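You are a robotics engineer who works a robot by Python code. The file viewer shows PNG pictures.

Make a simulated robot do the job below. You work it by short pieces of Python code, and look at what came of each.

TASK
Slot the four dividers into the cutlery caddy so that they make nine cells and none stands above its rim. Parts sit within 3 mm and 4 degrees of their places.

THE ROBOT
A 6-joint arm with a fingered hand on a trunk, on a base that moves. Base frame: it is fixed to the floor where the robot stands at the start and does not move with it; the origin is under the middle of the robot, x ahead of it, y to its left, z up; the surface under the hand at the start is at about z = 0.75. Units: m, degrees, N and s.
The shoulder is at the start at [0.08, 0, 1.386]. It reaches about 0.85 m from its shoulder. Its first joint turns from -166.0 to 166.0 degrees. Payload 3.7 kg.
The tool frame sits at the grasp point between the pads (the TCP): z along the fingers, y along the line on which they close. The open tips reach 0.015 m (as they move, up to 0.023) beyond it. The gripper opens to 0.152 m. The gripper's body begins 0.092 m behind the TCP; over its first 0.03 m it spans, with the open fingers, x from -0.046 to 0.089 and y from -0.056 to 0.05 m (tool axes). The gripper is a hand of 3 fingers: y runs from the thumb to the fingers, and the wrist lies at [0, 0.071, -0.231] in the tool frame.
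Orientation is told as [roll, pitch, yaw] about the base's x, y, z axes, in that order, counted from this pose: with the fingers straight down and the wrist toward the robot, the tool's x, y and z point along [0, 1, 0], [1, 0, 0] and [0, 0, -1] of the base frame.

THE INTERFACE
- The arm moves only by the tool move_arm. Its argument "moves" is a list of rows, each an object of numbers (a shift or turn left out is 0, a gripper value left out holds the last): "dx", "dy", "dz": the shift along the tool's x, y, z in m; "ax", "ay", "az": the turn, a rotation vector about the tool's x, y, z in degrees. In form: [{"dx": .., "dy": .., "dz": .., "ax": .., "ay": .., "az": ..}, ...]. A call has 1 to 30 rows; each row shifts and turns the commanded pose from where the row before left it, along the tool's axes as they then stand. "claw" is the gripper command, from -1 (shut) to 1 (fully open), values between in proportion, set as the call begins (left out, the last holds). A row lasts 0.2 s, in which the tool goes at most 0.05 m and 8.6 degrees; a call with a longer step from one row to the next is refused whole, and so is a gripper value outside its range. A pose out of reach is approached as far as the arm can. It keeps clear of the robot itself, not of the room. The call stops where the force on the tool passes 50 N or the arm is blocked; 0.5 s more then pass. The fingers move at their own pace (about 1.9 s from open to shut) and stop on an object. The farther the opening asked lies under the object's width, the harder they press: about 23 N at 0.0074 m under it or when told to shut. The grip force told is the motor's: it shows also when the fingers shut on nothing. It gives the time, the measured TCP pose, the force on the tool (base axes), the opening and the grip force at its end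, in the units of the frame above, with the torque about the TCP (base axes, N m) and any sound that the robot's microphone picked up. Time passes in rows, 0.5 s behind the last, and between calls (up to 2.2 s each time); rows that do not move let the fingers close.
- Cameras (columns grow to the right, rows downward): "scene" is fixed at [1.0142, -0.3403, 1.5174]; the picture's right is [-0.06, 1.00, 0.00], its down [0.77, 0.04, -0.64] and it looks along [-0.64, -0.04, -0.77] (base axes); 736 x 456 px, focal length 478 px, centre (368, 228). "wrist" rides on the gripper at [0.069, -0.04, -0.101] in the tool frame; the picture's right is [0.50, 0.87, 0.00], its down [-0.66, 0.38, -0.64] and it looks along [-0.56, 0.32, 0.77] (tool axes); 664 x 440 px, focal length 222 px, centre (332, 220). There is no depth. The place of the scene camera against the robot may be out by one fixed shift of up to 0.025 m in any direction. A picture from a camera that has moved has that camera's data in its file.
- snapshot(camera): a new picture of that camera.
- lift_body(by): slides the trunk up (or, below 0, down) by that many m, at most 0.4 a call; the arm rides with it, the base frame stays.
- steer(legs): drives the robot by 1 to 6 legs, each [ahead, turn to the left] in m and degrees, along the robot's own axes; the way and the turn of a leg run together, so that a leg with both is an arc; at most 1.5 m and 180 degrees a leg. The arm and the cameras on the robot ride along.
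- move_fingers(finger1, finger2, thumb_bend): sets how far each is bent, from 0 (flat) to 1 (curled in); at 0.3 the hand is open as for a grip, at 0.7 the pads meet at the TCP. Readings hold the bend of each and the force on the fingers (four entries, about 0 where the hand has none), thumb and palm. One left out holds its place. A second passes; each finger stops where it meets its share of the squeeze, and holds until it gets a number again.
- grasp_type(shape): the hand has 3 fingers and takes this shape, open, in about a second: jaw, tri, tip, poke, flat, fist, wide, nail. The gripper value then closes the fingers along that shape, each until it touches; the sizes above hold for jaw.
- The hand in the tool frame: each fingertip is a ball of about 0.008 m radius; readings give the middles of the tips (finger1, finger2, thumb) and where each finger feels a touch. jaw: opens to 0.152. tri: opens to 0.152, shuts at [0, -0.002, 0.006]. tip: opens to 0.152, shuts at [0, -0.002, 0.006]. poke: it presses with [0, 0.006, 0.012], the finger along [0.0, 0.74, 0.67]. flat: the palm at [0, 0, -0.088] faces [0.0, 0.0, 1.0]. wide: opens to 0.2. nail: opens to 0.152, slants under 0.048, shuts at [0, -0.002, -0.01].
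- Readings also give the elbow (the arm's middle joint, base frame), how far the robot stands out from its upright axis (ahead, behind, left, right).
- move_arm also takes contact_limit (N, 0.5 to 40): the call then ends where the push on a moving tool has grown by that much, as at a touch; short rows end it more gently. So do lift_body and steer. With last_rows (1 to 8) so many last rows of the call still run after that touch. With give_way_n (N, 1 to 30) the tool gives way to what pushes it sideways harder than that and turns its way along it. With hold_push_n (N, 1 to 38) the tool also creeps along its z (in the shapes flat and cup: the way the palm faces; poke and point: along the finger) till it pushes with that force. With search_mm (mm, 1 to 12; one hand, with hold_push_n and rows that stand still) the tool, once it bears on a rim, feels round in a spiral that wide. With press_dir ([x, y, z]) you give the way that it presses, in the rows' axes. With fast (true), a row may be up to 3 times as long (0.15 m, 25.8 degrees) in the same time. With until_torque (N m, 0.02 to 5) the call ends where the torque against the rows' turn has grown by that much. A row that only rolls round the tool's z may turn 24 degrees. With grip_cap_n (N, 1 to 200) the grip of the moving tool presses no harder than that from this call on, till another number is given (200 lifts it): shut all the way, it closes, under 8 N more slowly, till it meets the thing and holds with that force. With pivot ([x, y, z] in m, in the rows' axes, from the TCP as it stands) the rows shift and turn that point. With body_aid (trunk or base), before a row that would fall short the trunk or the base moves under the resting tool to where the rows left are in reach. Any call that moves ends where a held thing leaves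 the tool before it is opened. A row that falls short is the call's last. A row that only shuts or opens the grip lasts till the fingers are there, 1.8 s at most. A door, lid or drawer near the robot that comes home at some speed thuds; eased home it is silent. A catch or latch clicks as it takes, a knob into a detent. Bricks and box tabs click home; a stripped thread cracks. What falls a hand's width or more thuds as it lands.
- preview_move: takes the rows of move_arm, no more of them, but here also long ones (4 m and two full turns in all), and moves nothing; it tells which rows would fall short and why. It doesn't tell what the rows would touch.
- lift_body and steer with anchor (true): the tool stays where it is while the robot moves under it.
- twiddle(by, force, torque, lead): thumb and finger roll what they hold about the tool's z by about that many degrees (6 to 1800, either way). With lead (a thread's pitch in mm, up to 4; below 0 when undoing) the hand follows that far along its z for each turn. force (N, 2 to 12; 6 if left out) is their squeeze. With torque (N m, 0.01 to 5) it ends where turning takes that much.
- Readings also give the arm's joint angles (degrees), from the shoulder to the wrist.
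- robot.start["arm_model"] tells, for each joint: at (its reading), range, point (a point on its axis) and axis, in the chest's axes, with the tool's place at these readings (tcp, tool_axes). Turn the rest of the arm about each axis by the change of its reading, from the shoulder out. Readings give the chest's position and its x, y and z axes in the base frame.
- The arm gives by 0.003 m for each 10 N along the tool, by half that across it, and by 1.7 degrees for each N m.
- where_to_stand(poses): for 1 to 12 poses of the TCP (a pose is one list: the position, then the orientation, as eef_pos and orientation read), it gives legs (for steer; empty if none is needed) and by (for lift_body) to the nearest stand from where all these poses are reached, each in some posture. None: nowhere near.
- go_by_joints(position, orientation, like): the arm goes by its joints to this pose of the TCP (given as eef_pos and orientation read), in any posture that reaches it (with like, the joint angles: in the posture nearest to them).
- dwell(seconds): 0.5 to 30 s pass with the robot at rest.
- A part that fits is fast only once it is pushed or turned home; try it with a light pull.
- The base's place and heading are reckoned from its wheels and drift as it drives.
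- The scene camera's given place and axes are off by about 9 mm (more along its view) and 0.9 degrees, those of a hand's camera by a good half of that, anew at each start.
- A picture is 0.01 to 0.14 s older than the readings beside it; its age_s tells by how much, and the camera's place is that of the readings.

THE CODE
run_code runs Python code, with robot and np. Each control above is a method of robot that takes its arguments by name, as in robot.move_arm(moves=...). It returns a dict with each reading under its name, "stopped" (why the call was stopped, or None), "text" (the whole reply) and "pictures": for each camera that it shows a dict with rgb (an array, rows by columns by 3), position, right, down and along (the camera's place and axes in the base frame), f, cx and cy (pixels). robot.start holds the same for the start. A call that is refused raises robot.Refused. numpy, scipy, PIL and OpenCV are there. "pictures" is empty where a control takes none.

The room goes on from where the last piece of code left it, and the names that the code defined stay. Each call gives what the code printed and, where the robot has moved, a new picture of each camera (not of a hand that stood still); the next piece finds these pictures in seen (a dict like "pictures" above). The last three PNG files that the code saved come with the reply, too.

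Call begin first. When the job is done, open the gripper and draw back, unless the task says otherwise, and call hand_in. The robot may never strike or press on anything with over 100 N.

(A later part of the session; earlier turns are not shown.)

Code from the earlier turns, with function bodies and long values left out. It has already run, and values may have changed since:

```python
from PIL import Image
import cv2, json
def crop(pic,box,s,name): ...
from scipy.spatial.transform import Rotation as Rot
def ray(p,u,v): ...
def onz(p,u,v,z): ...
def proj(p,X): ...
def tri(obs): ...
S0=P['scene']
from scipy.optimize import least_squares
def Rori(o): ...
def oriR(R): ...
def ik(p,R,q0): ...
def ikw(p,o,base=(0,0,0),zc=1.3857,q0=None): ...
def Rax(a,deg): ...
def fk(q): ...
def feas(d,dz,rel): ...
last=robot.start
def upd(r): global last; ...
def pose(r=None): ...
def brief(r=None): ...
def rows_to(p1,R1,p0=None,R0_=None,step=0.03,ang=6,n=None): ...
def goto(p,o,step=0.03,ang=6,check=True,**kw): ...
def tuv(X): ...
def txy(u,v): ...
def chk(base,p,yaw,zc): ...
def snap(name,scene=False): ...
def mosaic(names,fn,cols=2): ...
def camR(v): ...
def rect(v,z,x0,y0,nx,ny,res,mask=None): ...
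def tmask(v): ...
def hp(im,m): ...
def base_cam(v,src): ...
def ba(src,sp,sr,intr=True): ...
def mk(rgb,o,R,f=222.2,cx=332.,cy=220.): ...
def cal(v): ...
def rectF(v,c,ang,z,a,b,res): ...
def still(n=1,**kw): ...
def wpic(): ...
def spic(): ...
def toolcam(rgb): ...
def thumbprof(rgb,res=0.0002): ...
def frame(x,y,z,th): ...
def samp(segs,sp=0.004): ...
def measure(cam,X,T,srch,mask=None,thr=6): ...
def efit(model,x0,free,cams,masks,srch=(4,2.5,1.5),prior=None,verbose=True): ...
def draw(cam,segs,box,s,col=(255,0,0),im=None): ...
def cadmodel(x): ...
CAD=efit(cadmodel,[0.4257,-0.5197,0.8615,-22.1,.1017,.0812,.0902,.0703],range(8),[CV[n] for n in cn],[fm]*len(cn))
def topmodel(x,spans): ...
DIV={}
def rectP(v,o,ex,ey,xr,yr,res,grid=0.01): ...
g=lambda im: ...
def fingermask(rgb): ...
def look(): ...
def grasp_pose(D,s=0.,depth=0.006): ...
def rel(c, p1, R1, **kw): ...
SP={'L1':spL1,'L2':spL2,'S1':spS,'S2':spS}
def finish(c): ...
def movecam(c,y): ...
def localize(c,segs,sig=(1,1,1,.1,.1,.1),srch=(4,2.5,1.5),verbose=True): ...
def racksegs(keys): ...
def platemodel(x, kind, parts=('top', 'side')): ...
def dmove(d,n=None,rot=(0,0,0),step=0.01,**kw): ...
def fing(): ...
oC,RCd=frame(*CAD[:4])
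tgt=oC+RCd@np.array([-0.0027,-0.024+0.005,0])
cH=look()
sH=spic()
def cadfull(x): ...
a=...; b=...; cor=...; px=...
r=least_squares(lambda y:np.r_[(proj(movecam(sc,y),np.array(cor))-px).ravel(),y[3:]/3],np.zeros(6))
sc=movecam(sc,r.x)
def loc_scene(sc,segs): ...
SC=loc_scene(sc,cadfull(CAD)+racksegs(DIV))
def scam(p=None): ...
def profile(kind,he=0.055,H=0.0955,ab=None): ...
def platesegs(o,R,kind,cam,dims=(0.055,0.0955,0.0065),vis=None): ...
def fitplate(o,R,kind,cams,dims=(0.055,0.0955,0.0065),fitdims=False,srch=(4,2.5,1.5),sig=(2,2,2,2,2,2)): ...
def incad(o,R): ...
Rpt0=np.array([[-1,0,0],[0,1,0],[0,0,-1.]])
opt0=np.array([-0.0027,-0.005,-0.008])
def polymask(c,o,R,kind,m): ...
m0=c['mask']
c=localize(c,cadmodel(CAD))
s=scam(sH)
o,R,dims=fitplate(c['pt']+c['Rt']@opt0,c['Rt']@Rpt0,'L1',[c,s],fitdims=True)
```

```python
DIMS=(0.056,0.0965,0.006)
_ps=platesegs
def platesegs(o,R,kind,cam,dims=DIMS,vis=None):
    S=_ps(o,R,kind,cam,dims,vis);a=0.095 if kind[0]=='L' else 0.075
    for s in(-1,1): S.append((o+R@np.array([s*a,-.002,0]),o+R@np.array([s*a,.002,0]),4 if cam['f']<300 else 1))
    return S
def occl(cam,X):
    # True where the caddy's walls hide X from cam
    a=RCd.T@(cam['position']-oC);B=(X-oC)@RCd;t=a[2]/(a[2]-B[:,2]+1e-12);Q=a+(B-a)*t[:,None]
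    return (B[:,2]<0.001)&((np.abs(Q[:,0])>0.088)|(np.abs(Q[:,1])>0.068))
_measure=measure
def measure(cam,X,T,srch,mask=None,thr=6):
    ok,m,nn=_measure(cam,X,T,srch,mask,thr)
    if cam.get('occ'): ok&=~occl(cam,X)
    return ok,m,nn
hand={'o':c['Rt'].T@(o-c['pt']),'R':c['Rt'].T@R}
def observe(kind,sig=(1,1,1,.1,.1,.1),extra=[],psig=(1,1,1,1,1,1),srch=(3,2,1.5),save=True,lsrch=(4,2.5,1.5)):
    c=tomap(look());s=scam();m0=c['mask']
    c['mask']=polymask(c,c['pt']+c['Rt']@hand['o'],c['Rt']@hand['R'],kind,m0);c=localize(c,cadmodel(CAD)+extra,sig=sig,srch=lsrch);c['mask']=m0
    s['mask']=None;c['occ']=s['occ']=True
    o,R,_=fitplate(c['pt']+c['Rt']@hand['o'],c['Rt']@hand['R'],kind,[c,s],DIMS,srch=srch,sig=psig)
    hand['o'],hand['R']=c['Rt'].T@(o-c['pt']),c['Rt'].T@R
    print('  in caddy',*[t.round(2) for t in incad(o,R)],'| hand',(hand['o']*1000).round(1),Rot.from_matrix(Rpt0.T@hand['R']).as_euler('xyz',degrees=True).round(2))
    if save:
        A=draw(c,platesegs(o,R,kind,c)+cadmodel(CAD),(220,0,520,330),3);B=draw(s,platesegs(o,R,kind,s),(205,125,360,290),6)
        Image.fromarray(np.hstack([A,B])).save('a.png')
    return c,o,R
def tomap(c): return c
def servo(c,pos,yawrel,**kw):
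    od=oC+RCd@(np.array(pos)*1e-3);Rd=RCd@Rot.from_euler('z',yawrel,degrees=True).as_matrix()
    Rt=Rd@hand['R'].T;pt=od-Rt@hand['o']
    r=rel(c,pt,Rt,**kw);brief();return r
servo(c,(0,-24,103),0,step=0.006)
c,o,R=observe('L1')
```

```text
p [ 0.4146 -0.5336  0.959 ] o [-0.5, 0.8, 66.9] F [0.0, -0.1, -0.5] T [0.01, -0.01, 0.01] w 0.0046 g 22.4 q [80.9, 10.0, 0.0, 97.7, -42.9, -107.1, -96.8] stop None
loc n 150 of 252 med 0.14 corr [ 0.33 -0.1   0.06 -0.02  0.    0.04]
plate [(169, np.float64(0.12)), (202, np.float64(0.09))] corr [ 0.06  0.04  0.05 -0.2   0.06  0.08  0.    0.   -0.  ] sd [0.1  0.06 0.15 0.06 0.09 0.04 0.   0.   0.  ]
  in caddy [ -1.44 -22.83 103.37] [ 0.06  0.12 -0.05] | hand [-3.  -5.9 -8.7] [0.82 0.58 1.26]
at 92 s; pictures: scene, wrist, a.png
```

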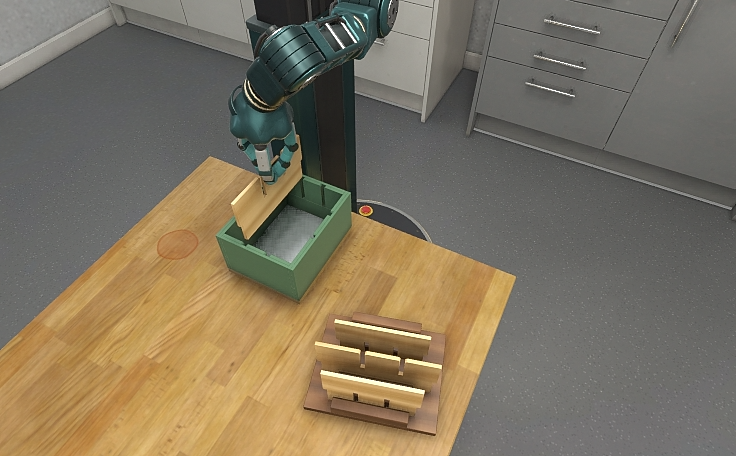

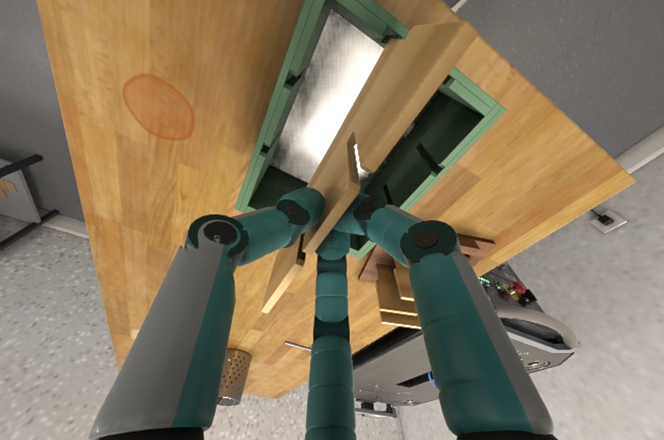

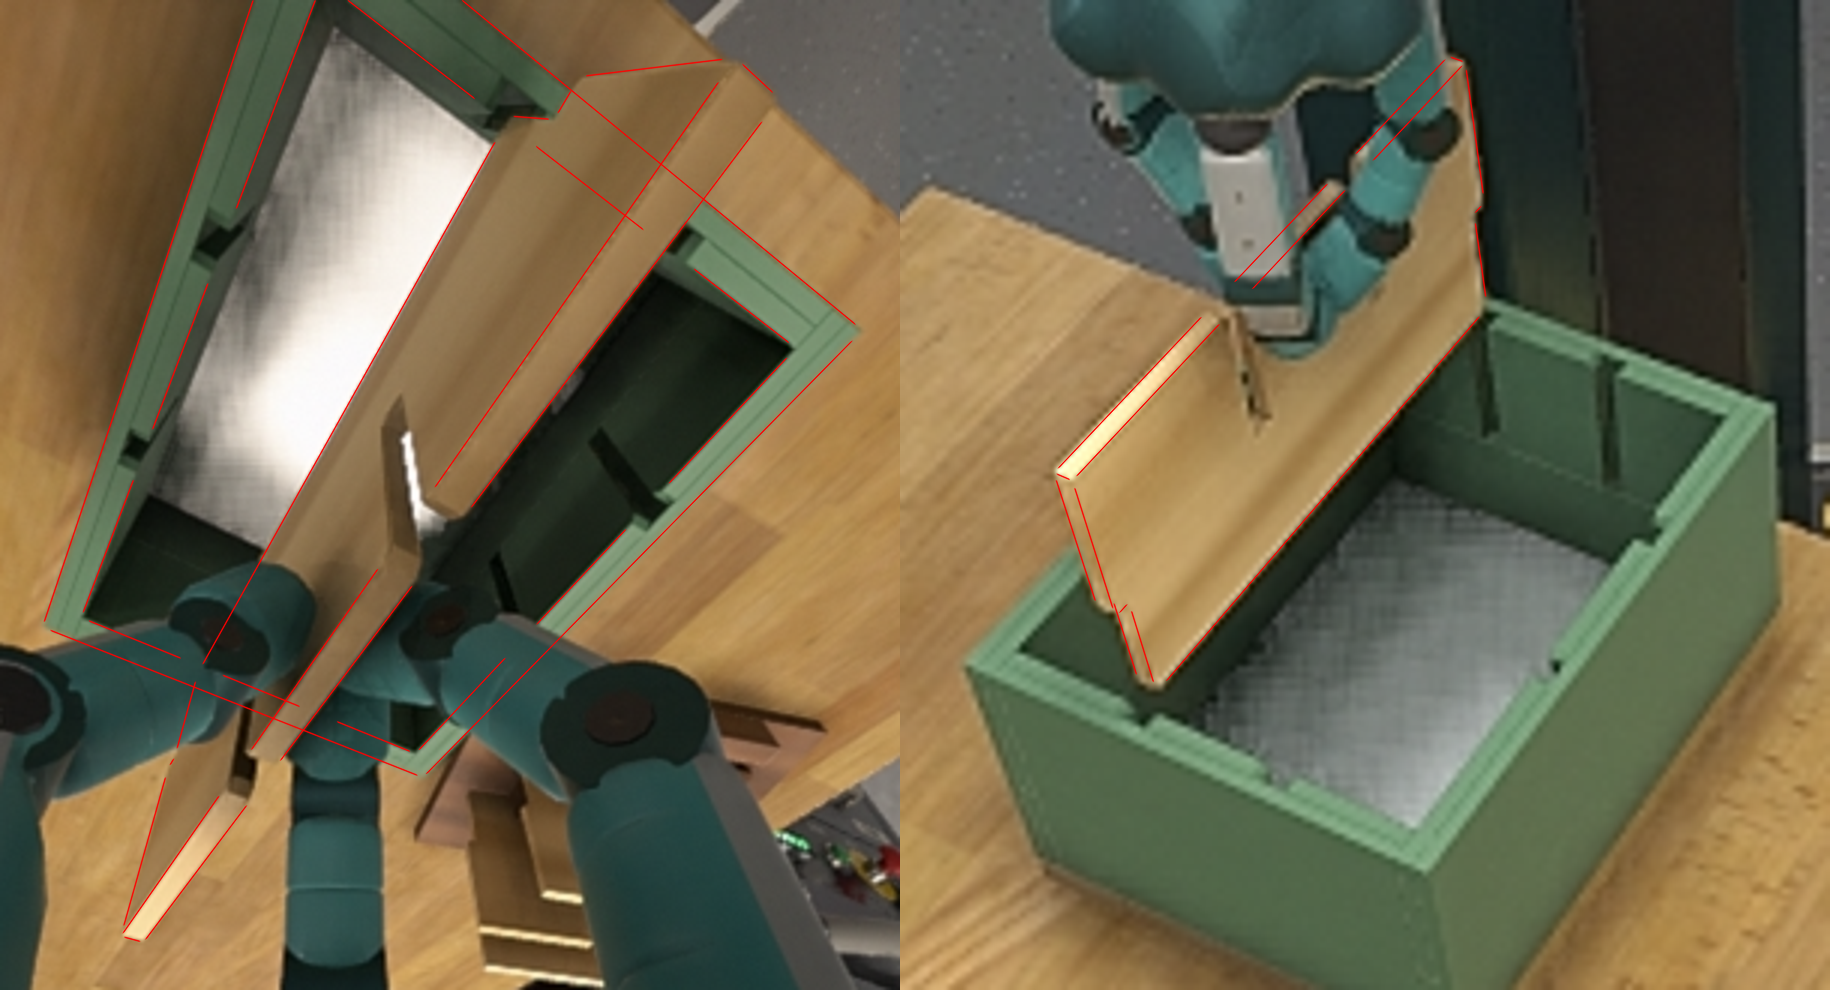

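```python
servo(c,(0,-24,101),0,step=0.006)
c,o,R=observe('L1',save=False)
servo(c,(0,-24,99),0,step=0.006)
c,o,R=observe('L1')
```

```text
p [ 0.4174 -0.5382  0.955 ] o [-0.4, 0.6, 67.0] F [-0.4, -0.3, -0.5] T [0.02, -0.01, -0.01] w 0.0045 g 23.3 q [81.2, 10.3, 0.0, 96.8, -42.6, -106.5, -96.6] stop None
loc n 150 of 252 med 0.13 corr [-0.02  1.02  0.47  0.01 -0.01  0.04]
plate [(176, np.float64(0.15)), (197, np.float64(0.14))] corr [ 0.43 -0.01 -0.03 -0.05  0.43  0.04  0.    0.   -0.  ] sd [0.11 0.07 0.15 0.06 0.1  0.04 0.   0.   0.  ]
  in caddy [  1.79 -24.35 101.26] [-0.05  0.66 -0.05] | hand [-3.5 -5.9 -8.7] [0.77 1.01 1.31]
p [ 0.4141 -0.5361  0.9529] o [-1.1, 1.0, 66.8] F [-0.7, -0.3, -1.4] T [0.01, 0.0, 0.0] w 0.0046 g 22.9 q [81.1, 9.4, 0.0, 97.4, -42.8, -105.8, -95.9] stop None
loc n 149 of 252 med 0.12 corr [ 1.21 -0.5   0.07 -0.03 -0.03  0.03]
plate [(169, np.float64(0.15)), (199, np.float64(0.1))] corr [-0.29 -0.01  0.03 -0.02  0.07  0.06  0.    0.   -0.  ] sd [0.13 0.07 0.15 0.06 0.1  0.05 0.   0.   0.  ]
  in caddy [ -0.88 -24.84  99.16] [-0.21  0.05  0.06] | hand [-3.2 -5.9 -8.7] [0.75 1.08 1.37]
at 93 s; pictures: scene, wrist, a.png
```

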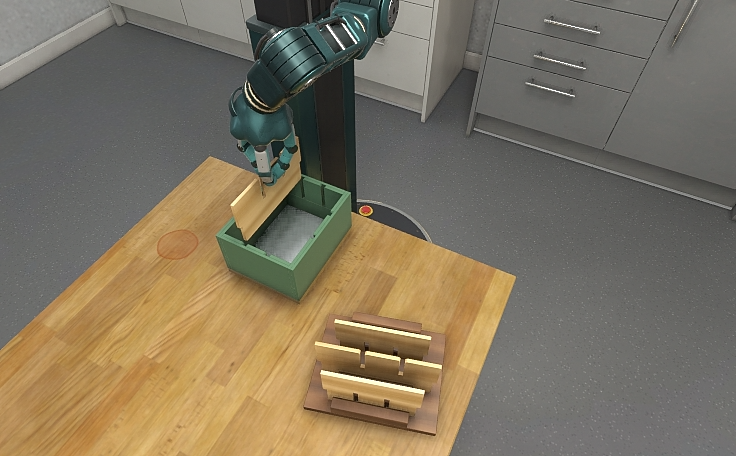

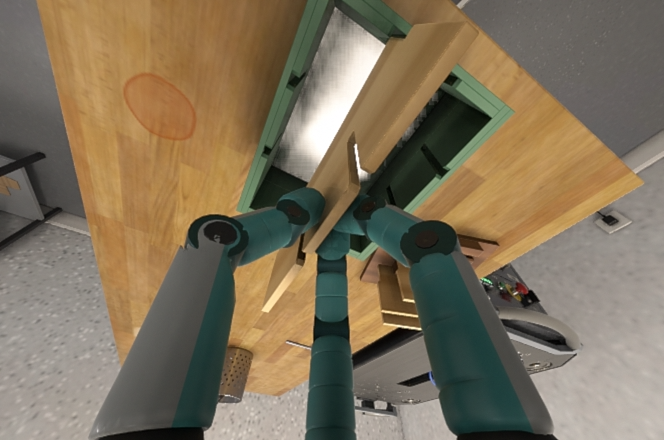

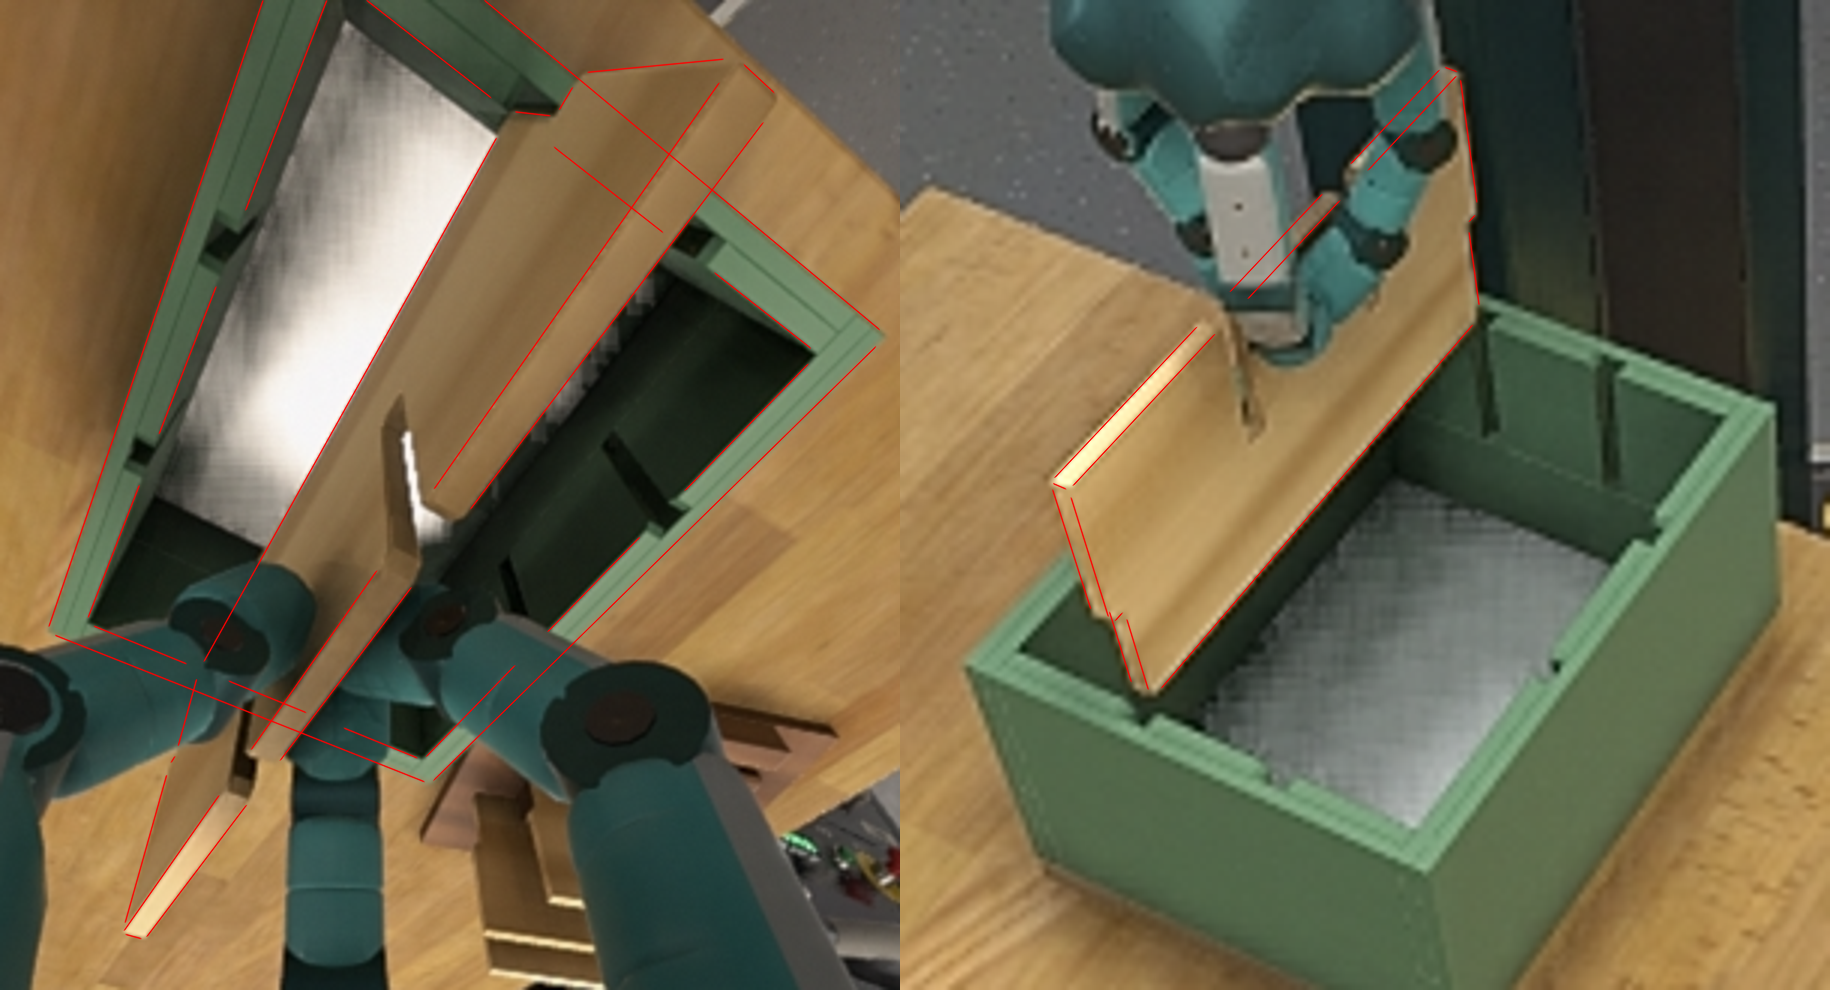

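```python
def servo(c,pos,yawrel,gain=1.0,**kw):
    od=oC+RCd@(np.array(pos)*1e-3);Rd=RCd@Rot.from_euler('z',yawrel,degrees=True).as_matrix()
    o=c['pt']+c['Rt']@hand['o'];R=c['Rt']@hand['R']
    od[:2]=o[:2]+gain*(od[:2]-o[:2]);Rd=Rot.from_rotvec(gain*Rot.from_matrix(Rd@R.T).as_rotvec()).as_matrix()@R
    Rt=Rd@hand['R'].T;pt=od-Rt@hand['o']
    r=rel(c,pt,Rt,**kw);brief();return r
servo(c,(0,-24,85),0,gain=0.6,step=0.003,contact_limit=3)
c,o,R=observe('L1',save=False)
if not last['stopped']:
    servo(c,(0,-24,61),0,gain=0.5,step=0.004,contact_limit=3)
    c,o,R=observe('L1')
fing()
```

```text
p [ 0.4156 -0.5347  0.939 ] o [-1.1, 0.9, 66.8] F [0.1, 0.0, -0.7] T [0.02, 0.03, 0.0] w 0.0054 g 22.9 q [80.9, 9.2, 0.0, 94.7, -42.2, -103.8, -93.7] stop None
loc n 141 of 252 med 0.12 corr [ 1.29  0.1  -0.47 -0.01  0.01  0.  ]
plate [(163, np.float64(0.18)), (199, np.float64(0.11))] corr [-0.34 -0.2   0.15  0.43 -1.   -0.43  0.    0.   -0.  ] sd [0.15 0.07 0.15 0.07 0.12 0.05 0.   0.   0.  ]
  in caddy [ -0.92 -23.9   85.36] [ 0.2  -1.07 -0.41] | hand [-2.8 -6.1 -8.9] [1.17 0.09 0.92]
p [ 0.417  -0.5355  0.9147] o [-0.8, 0.4, 66.8] F [0.3, -0.8, -1.1] T [0.02, 0.03, -0.06] w 0.0054 g 22.8 q [81.2, 9.2, 0.0, 89.5, -41.1, -99.9, -90.5] stop None
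loc n 129 of 252 med 0.14 corr [ 0.06 -0.7   0.41 -0.02  0.01  0.03]
plate [(166, np.float64(0.17)), (182, np.float64(0.11))] corr [-0.12 -0.02  0.16  0.02 -0.12 -0.04 -0.    0.   -0.  ] sd [0.15 0.07 0.16 0.07 0.12 0.05 0.   0.   0.  ]
  in caddy [ -0.17 -23.8   60.84] [ 0.63 -0.73 -0.36] | hand [-2.7 -6.2 -9.1] [ 1.2  -0.02  0.88]
ff [0.0, 0.0, 0.0, 0.0, 29.1, 0.0] tips [[0.0045, 0.0022, 0.0035], [-0.0051, 0.0027, 0.0052], [0.001, -0.0129, 0.0062]] touch [None, None, [-0.0004, -0.0081, 0.0062]] mean None
at 96 s; pictures: scene, wrist, a.png
```

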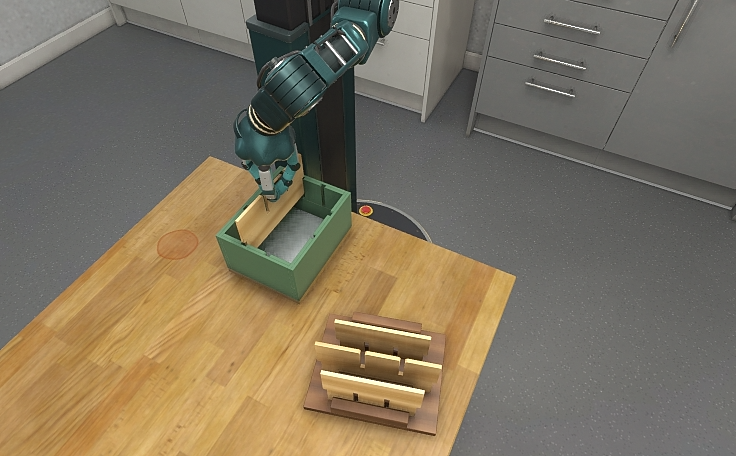

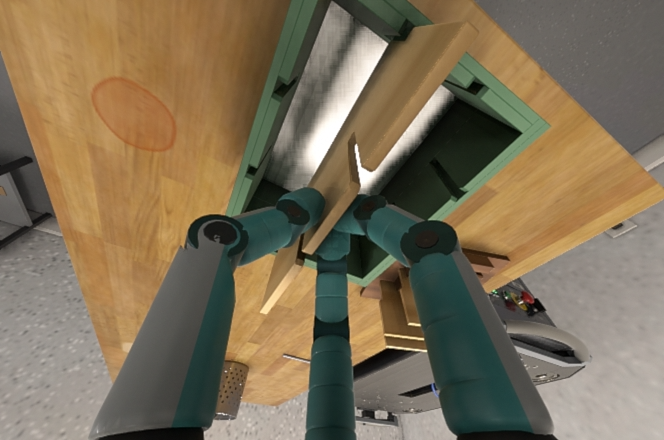

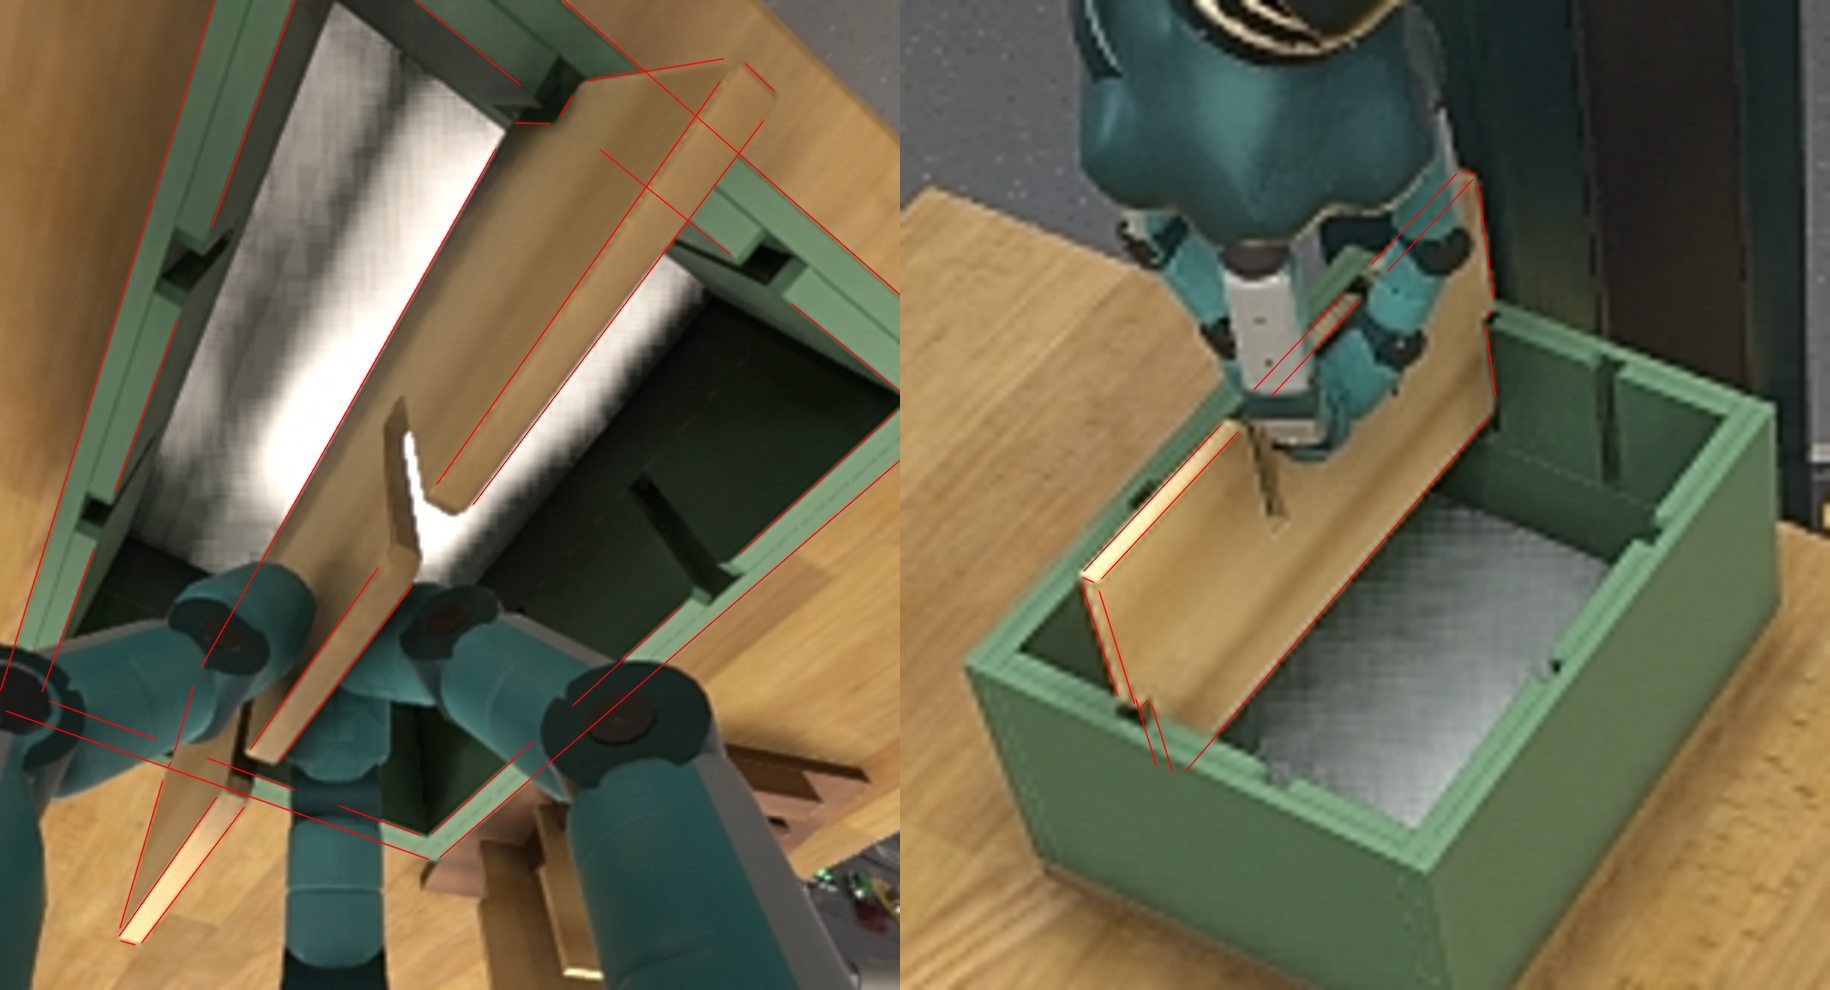

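```python
servo(c,(0,-24,46),0,gain=0.6,step=0.003,contact_limit=4)
c,o,R=observe('L1',save=False)
if not last['stopped']:
    servo(c,(0,-24,18),0,gain=0.5,step=0.004,contact_limit=4)
    c,o,R=observe('L1')
fing()
```

```text
p [ 0.4161 -0.5355  0.8994] o [-0.3, 0.7, 67.5] F [-0.2, 0.1, -0.2] T [-0.01, 0.02, 0.01] w 0.0054 g 22.5 q [81.0, 9.4, 0.0, 85.7, -40.9, -97.4, -88.8] stop None
loc n 135 of 252 med 0.16 corr [-0.16 -1.37  0.06 -0.06  0.02  0.04]
plate [(164, np.float64(0.23)), (165, np.float64(0.13))] corr [ 0.22 -0.05  0.04 -0.04  0.21  0.03  0.   -0.   -0.  ] sd [0.15 0.07 0.17 0.07 0.13 0.06 0.   0.   0.  ]
  in caddy [ -0.02 -23.52  45.63] [ 0.39 -0.1   0.11] | hand [-2.9 -6.2 -9.1] [1.16 0.19 0.91]
p [ 0.4158 -0.536   0.8729] o [-0.2, 0.9, 67.4] F [-1.2, 0.1, -0.3] T [0.02, -0.01, 0.0] w 0.0054 g 22.8 q [80.9, 10.0, 0.0, 79.0, -40.9, -93.0, -84.7] stop None
loc n 136 of 252 med 0.12 corr [ 0.22 -0.06  0.89 -0.07 -0.03  0.05]
plate [(161, np.float64(0.16)), (153, np.float64(0.1))] corr [ 0.21 -0.09  0.26  0.02  0.09  0.03  0.   -0.    0.  ] sd [0.15 0.07 0.17 0.07 0.13 0.06 0.   0.   0.  ]
  in caddy [  0.25 -23.69  19.32] [0.06 0.1  0.11] | hand [-3.2 -6.3 -9.4] [1.18 0.28 0.94]
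ff [0.0, 0.0, 0.0, 0.0, 29.1, 0.0] tips [[0.0045, 0.0022, 0.0035], [-0.0051, 0.0027, 0.0052], [0.001, -0.0129, 0.0062]] touch [None, None, [-0.0002, -0.008, 0.006]] mean None
at 100 s; pictures: scene, wrist, a.png
```

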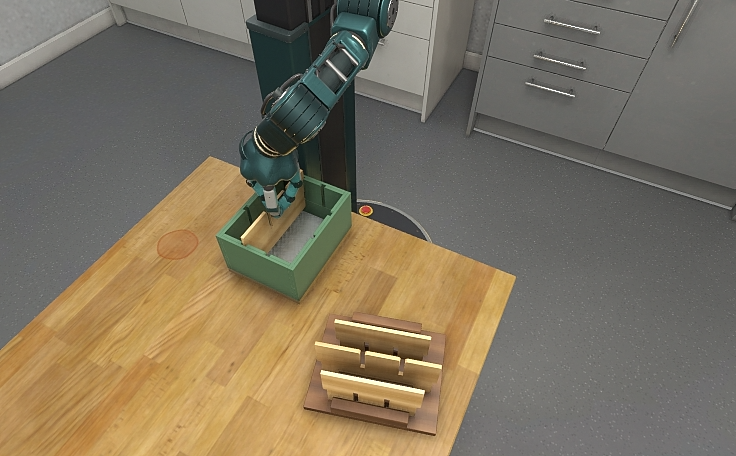

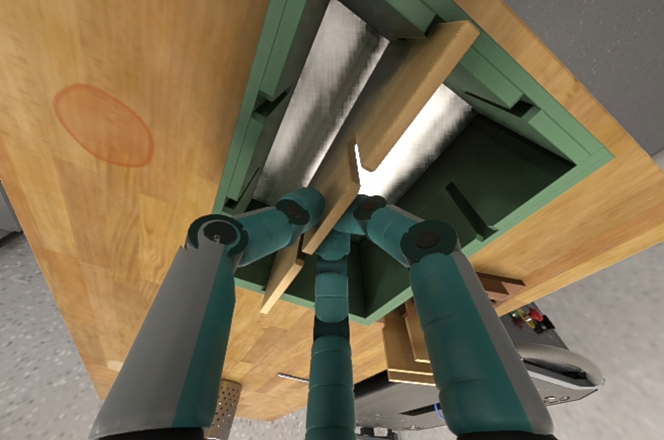

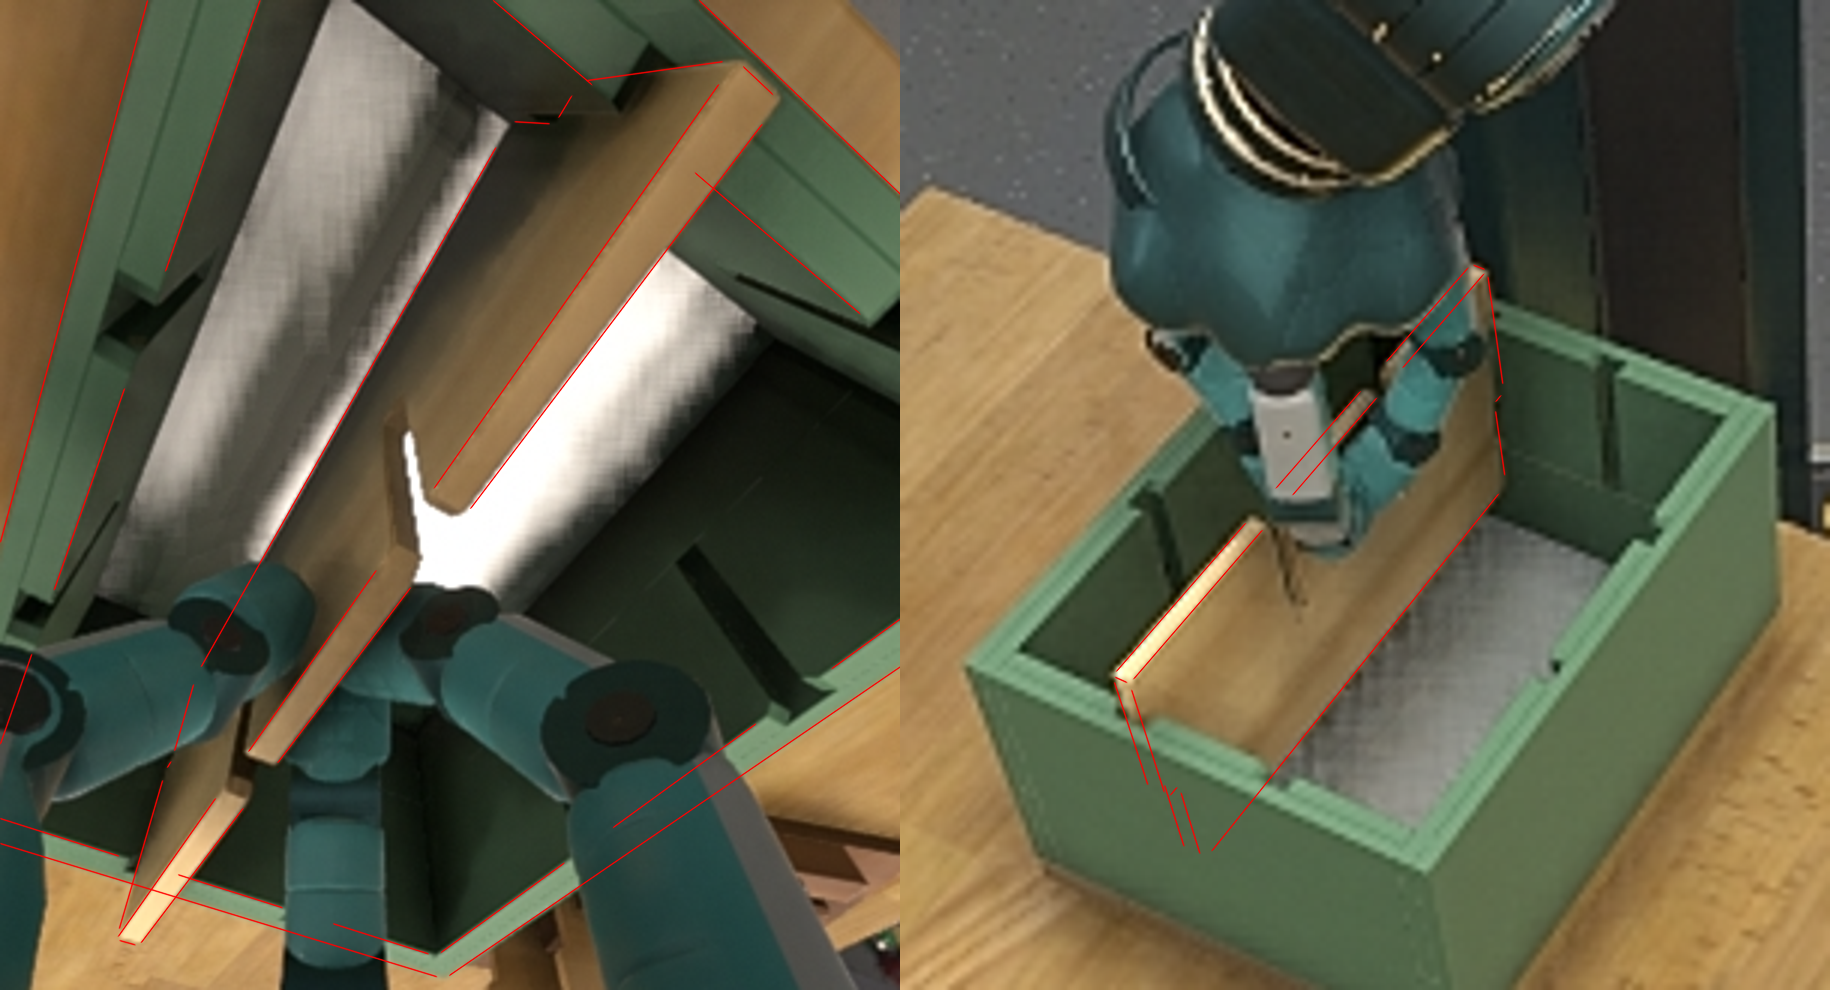

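```python
servo(c,(0,-24,-4),0,gain=0.4,step=0.002,contact_limit=4)
c,o,R=observe('L1');fing()
```

```text
p [ 0.4166 -0.5368  0.8533] o [-0.3, 1.1, 67.4] F [-0.1, -0.1, -0.5] T [-0.04, -0.03, 0.0] w 0.0054 g 23.4 q [81.0, 10.9, 0.0, 73.4, -40.8, -89.4, -81.7] stop stopped in row 12: the force on the tool changed by as much as was asked; the commanded pose now lies on the row's line, as far along as the tool got
loc n 127 of 252 med 0.08 corr [ 0.18 -0.21  0.17 -0.08  0.02 -0.04]
plate [(130, np.float64(0.14)), (136, np.float64(0.11))] corr [-0.09  0.01 -0.01 -0.14 -0.1  -0.02 -0.    0.   -0.  ] sd [0.29 0.07 0.18 0.09 0.17 0.07 0.   0.   0.  ]
  in caddy [  1.12 -24.5   -0.7 ] [-0.08 -0.04  0.09] | hand [-3.1 -6.3 -9.3] [1.04 0.19 0.92]
ff [0.0, 0.0, 0.0, 0.0, 29.4, 0.0] tips [[0.0045, 0.0022, 0.0035], [-0.0051, 0.0027, 0.0052], [0.001, -0.0129, 0.0062]] touch [None, None, [0.0, -0.0073, 0.0062]] mean None
at 103 s; pictures: scene, wrist, a.png
```

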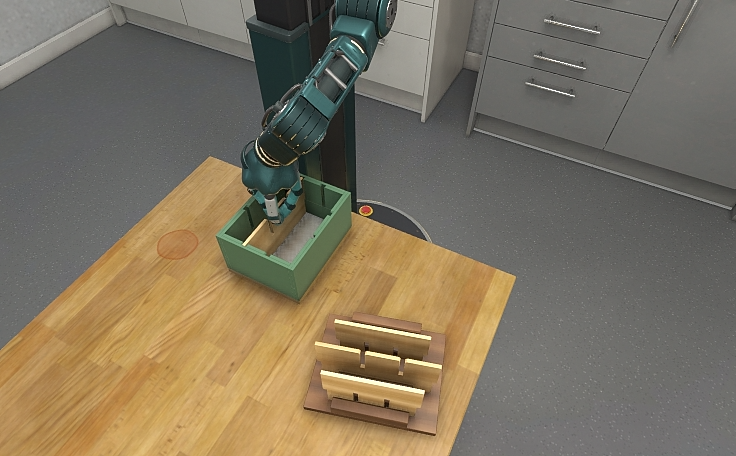

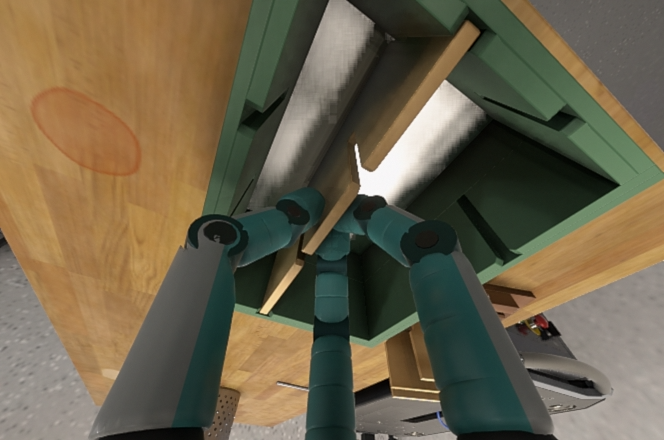

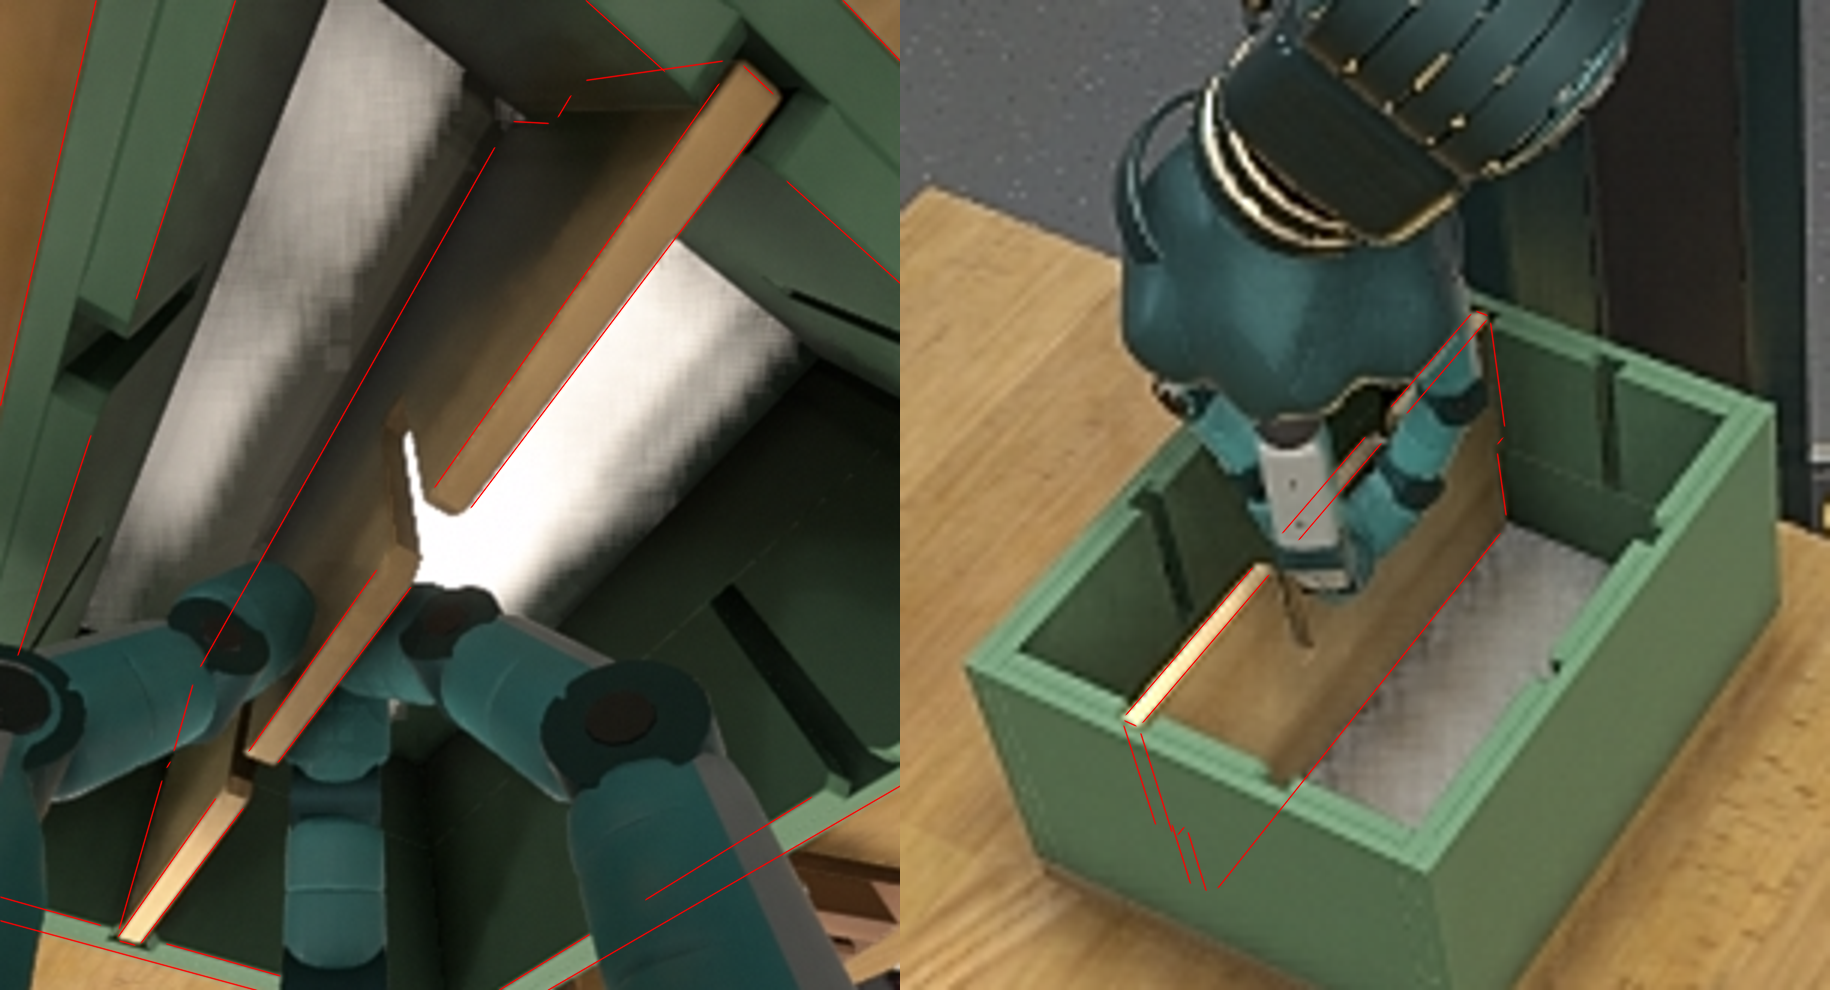

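```python
servo(c,(0,-24,-0.3),0,gain=0.7,n=2,contact_limit=4)
c,o,R=observe('L1',save=False)
r=still(1,claw=-0.74);brief();fing()
dmove([0,0,0.03],step=0.006,contact_limit=4);brief()
dmove([0,0,0.06],step=0.02);brief()
def placed(x0,kind,cams):
    x=np.array(x0,float)
    pr=lambda xx:np.r_[(xx[:3]-x[:3])/0.004,(xx[3]-x[3])/2,(xx[6]-x[6])/2]
    y=efit(lambda x:topmodel(x,SP[kind]),x,[0,1,2,3,6],cams,[c['mask'] for c in cams],srch=(2.5,1.5,1.25),prior=pr,verbose=False)
    print(kind,'in caddy',(RCd.T@(y[:3]-oC)*1000).round(2),'yaw',round(y[3]-CAD[3],2),'pitch',round(y[6],2));return y
def slot(x,y,yaw,kind): return [*(oC+RCd@np.array([x,y,-0.001])),CAD[3]+yaw,0.095 if kind[0]=='L' else 0.075,0.003,0]
c=localize(look(),cadmodel(CAD));s=scam();s['mask']=None
PL={'L1':placed(slot(0,-.024,0,'L1'),'L1',[c,s])}
```

```text
p [ 0.4167 -0.5357  0.853 ] o [-0.3, 1.1, 67.4] F [0.4, -0.4, 0.4] T [0.0, -0.07, -0.05] w 0.0054 g 23.1 q [80.9, 10.7, 0.0, 73.7, -40.8, -89.5, -81.7] stop None
loc n 132 of 252 med 0.09 corr [-0.39 -0.56 -0.   -0.09  0.02 -0.04]
plate [(132, np.float64(0.16)), (119, np.float64(0.11))] corr [ 0.03  0.05 -0.02 -0.17 -0.07 -0.02  0.    0.    0.  ] sd [0.29 0.08 0.19 0.08 0.17 0.07 0.   0.   0.  ]
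  in caddy [ -0.24 -24.06  -0.78] [-0.24 -0.12  0.06] | hand [-3.1 -6.2 -9.3] [0.87 0.11 0.9 ]
p [ 0.4167 -0.5357  0.8529] o [-0.3, 1.1, 67.4] F [-0.1, 0.3, 0.1] T [0.01, -0.02, 0.0] w 0.0206 g 0.2 q [80.9, 10.7, 0.0, 73.7, -40.8, -89.5, -81.7] stop None
ff [0.0, 0.1, 0.1, 0.0, 0.0, 0.1] tips [[0.0153, 0.0094, 0.0061], [-0.0166, 0.0095, 0.0062], [0.0006, -0.0174, 0.0053]] touch None mean [-0.15, -0.22, 0.47]
p [ 0.4147 -0.536   0.8813] o [-0.3, 1.1, 67.4] F [0.5, 0.4, -0.4] T [-0.03, -0.01, -0.03] w 0.02 g 0.0 q [80.9, 9.8, 0.0, 81.3, -41.0, -94.6, -86.1] stop None
p [ 0.4153 -0.536   0.9416] o [-0.4, 1.1, 67.4] F [1.1, 0.2, 0.0] T [0.03, 0.01, -0.02] w 0.02 g 0.0 q [80.9, 9.6, 0.0, 94.6, -42.4, -104.4, -94.9] stop None
loc n 173 of 252 med 0.11 corr [ 0.7  -0.27  1.14 -0.02 -0.03  0.06]
L1 in caddy [ -0.27 -24.58  -0.69] yaw -0.01 pitch -0.08
at 108 s; pictures: scene, wrist
```

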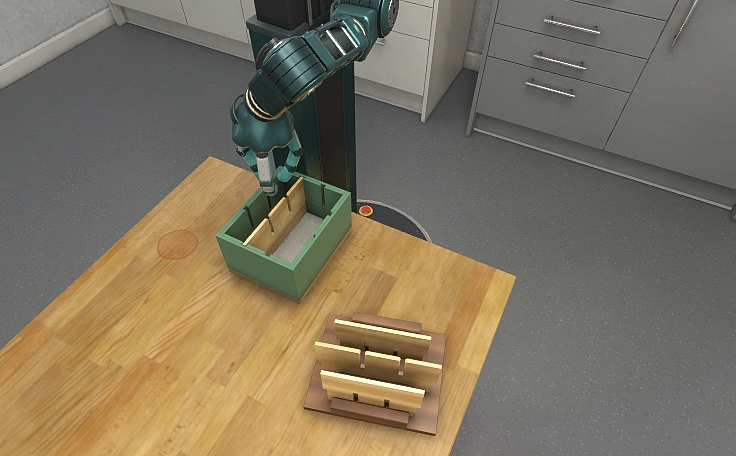

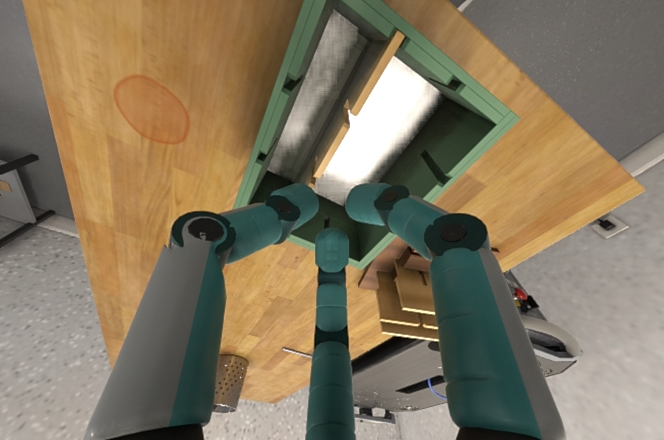

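```python
Ca=onz(SC,516,276,0.75)[:2];Cb=onz(SC,211,156,0.75)[:2];vT=(Cb-Ca)/np.linalg.norm(Cb-Ca);uT=np.array([-vT[1],vT[0]]);C1=Ca
print(Ca,Cb,uT)
legs=[txy(0.073,0.06),txy(0.078,0.677)]
bx=np.array(last['robot x, y, heading']);hd=np.array([np.cos(np.radians(bx[2])),np.sin(np.radians(bx[2]))])
for s_ in(-0.02,0,0.19,0.21,0.23):
    b=bx[:2]+hd*s_;print(s_,tuv(b),[round(np.linalg.norm(b-l),3) for l in legs])
    B=(*b,bx[2])
    if s_>0.1:
        for k in('S1','L2','S2'):
            for z in(0.852,0.98): print('   ',k,z,*chk(B,(*DIV[k][:2],z),174.2,1.42))
        for x in(-.038,.022):
            for z in(0.852,0.98): print('    short',x,z,*chk(B,(*(oC+RCd[:,0]*x)[:2],z),158.2,1.42))
    else:
        for z in(0.852,0.97): print('    L2 place',z,*chk(B,(*(oC+RCd[:,1]*.02)[:2],z),-111.8,1.475))
```

```text
[ 0.4447 -0.0789] [ 0.1679 -0.7695] [ 0.9282 -0.372 ]
-0.02 [-0.2131  0.4929] [np.float64(0.519), np.float64(0.344)]
    L2 place 0.852 d 0.355 bearing -83 rel -93 [ 11.  12.  72.  39. -91.  79.]
    L2 place 0.97 d 0.355 bearing -83 rel -93 [  11.   11.   98.   43. -110.   96.]
0 [-0.2117  0.473 ] [np.float64(0.502), np.float64(0.354)]
    L2 place 0.852 d 0.353 bearing -87 rel -89 [ 11.  12.  71.  39. -92.  76.]
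    L2 place 0.97 d 0.353 bearing -87 rel -89 [  11.   11.   98.   43. -112.   94.]
0.19 [-0.1983  0.2835] [np.float64(0.351), np.float64(0.481)]
    S1 0.852 d 0.470 bearing -80 rel -170 [  2.  18.  75.  10. -54. 165.]
    S1 0.98 d 0.470 bearing -80 rel -170 [  2.  21.  98.   8. -80. 169.]
    L2 0.852 d 0.511 bearing -79 rel -171 [  2.  26.  61.   9. -48. 165.]
    L2 0.98 d 0.511 bearing -79 rel -171 [  2.  28.  87.   7. -75. 170.]
    S2 0.852 d 0.552 bearing -79 rel -171 [  1.  37.  42.  10. -40. 164.]
    S2 0.98 d 0.552 bearing -79 rel -171 [  1.  35.  74.   7. -69. 170.]
    short -0.038 0.852 d 0.369 bearing -121 rel -145 [  8.   3.  95.  28. -69. 134.]
    short -0.038 0.98 d 0.369 bearing -121 rel -145 [  8.   8. 118.  26. -94. 146.]
    short 0.022 0.852 d 0.420 bearing -116 rel -149 [  6.  10.  85.  25. -64. 139.]
    short 0.022 0.98 d 0.420 bearing -116 rel -149 [  6.  15. 108.  22. -89. 150.]
0.21 [-0.1968  0.2635] [np.float64(0.338), np.float64(0.496)]
    S1 0.852 d 0.467 bearing -83 rel -167 [  2.  17.  76.  12. -54. 161.]
    S1 0.98 d 0.467 bearing -83 rel -167 [  2.  21.  99.  10. -80. 167.]
    L2 0.852 d 0.508 bearing -82 rel -168 [  2.  25.  62.  12. -49. 162.]
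    L2 0.98 d 0.508 bearing -82 rel -168 [  2.  27.  88.   9. -76. 167.]
    S2 0.852 d 0.549 bearing -81 rel -169 [  2.  36.  44.  12. -41. 161.]
    S2 0.98 d 0.549 bearing -81 rel -169 [  2.  34.  75.   8. -70. 168.]
    short -0.038 0.852 d 0.380 bearing -124 rel -142 [  8.   5.  93.  29. -70. 131.]
    short -0.038 0.98 d 0.380 bearing -124 rel -142 [  8.  10. 115.  27. -94. 144.]
    short 0.022 0.852 d 0.429 bearing -119 rel -147 [  6.  12.  83.  27. -65. 136.]
    short 0.022 0.98 d 0.429 bearing -119 rel -147 [  6.  16. 105.  24. -89. 148.]
0.23 [-0.1954  0.2436] [np.float64(0.325), np.float64(0.512)]
    S1 0.852 d 0.464 bearing -85 rel -165 [  3.  17.  76.  14. -55. 158.]
    S1 0.98 d 0.464 bearing -85 rel -165 [  3.  20.  99.  12. -81. 164.]
    L2 0.852 d 0.505 bearing -84 rel -166 [  2.  25.  63.  14. -50. 159.]
    L2 0.98 d 0.505 bearing -84 rel -166 [  2.  27.  88.  11. -76. 165.]
    S2 0.852 d 0.546 bearing -83 rel -167 [  2.  35.  45.  14. -42. 158.]
    S2 0.98 d 0.546 bearing -83 rel -167 [  2.  34.  76.  10. -71. 165.]
    short -0.038 0.852 d 0.391 bearing -126 rel -140 [  8.   7.  90.  31. -71. 128.]
    short -0.038 0.98 d 0.391 bearing -126 rel -140 [  8.  12. 112.  29. -94. 142.]
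    short 0.022 0.852 d 0.439 bearing -121 rel -145 [  6.  15.  80.  28. -65. 133.]
    short 0.022 0.98 d 0.439 bearing -121 rel -145 [  6.  18. 102.  25. -89. 145.]
at 108 s; pictures: none, as the robot has not moved
```

```python
goto([0.46,-0.50,1.03],(0,0,115));brief()
r=upd(robot.steer(legs=[[0,6]]));print(r['robot x, y, heading'],r['stopped'])
r=upd(robot.steer(legs=[[0.21,0]]));print(r['robot x, y, heading'],r['stopped']);brief()
b=np.array(r['robot x, y, heading']);print(tuv(b),[round(np.linalg.norm(b[:2]-l),3) for l in legs])
```

```text
p [ 0.4612 -0.5003  1.0324] o [0.5, -0.2, 115.1] F [0.2, 0.2, 0.0] T [0.04, 0.03, 0.01] w 0.02 g 0.1 q [76.4, 11.5, 0.0, 112.9, -31.1, -96.8, -139.1] stop None
[0.0685, -0.439, 70.2] None
[0.1432, -0.2439, 70.2] None
p [ 0.5362 -0.2632  1.0312] o [0.6, -0.3, 121.0] F [-0.4, 1.2, -0.1] T [-0.01, 0.04, 0.0] w 0.02 g 0.0 q [76.5, 11.4, 0.0, 113.0, -31.1, -96.8, -138.9] stop None
[-0.2185  0.2653] [np.float64(0.357), np.float64(0.507)]
at 113 s; pictures: scene, wrist
```

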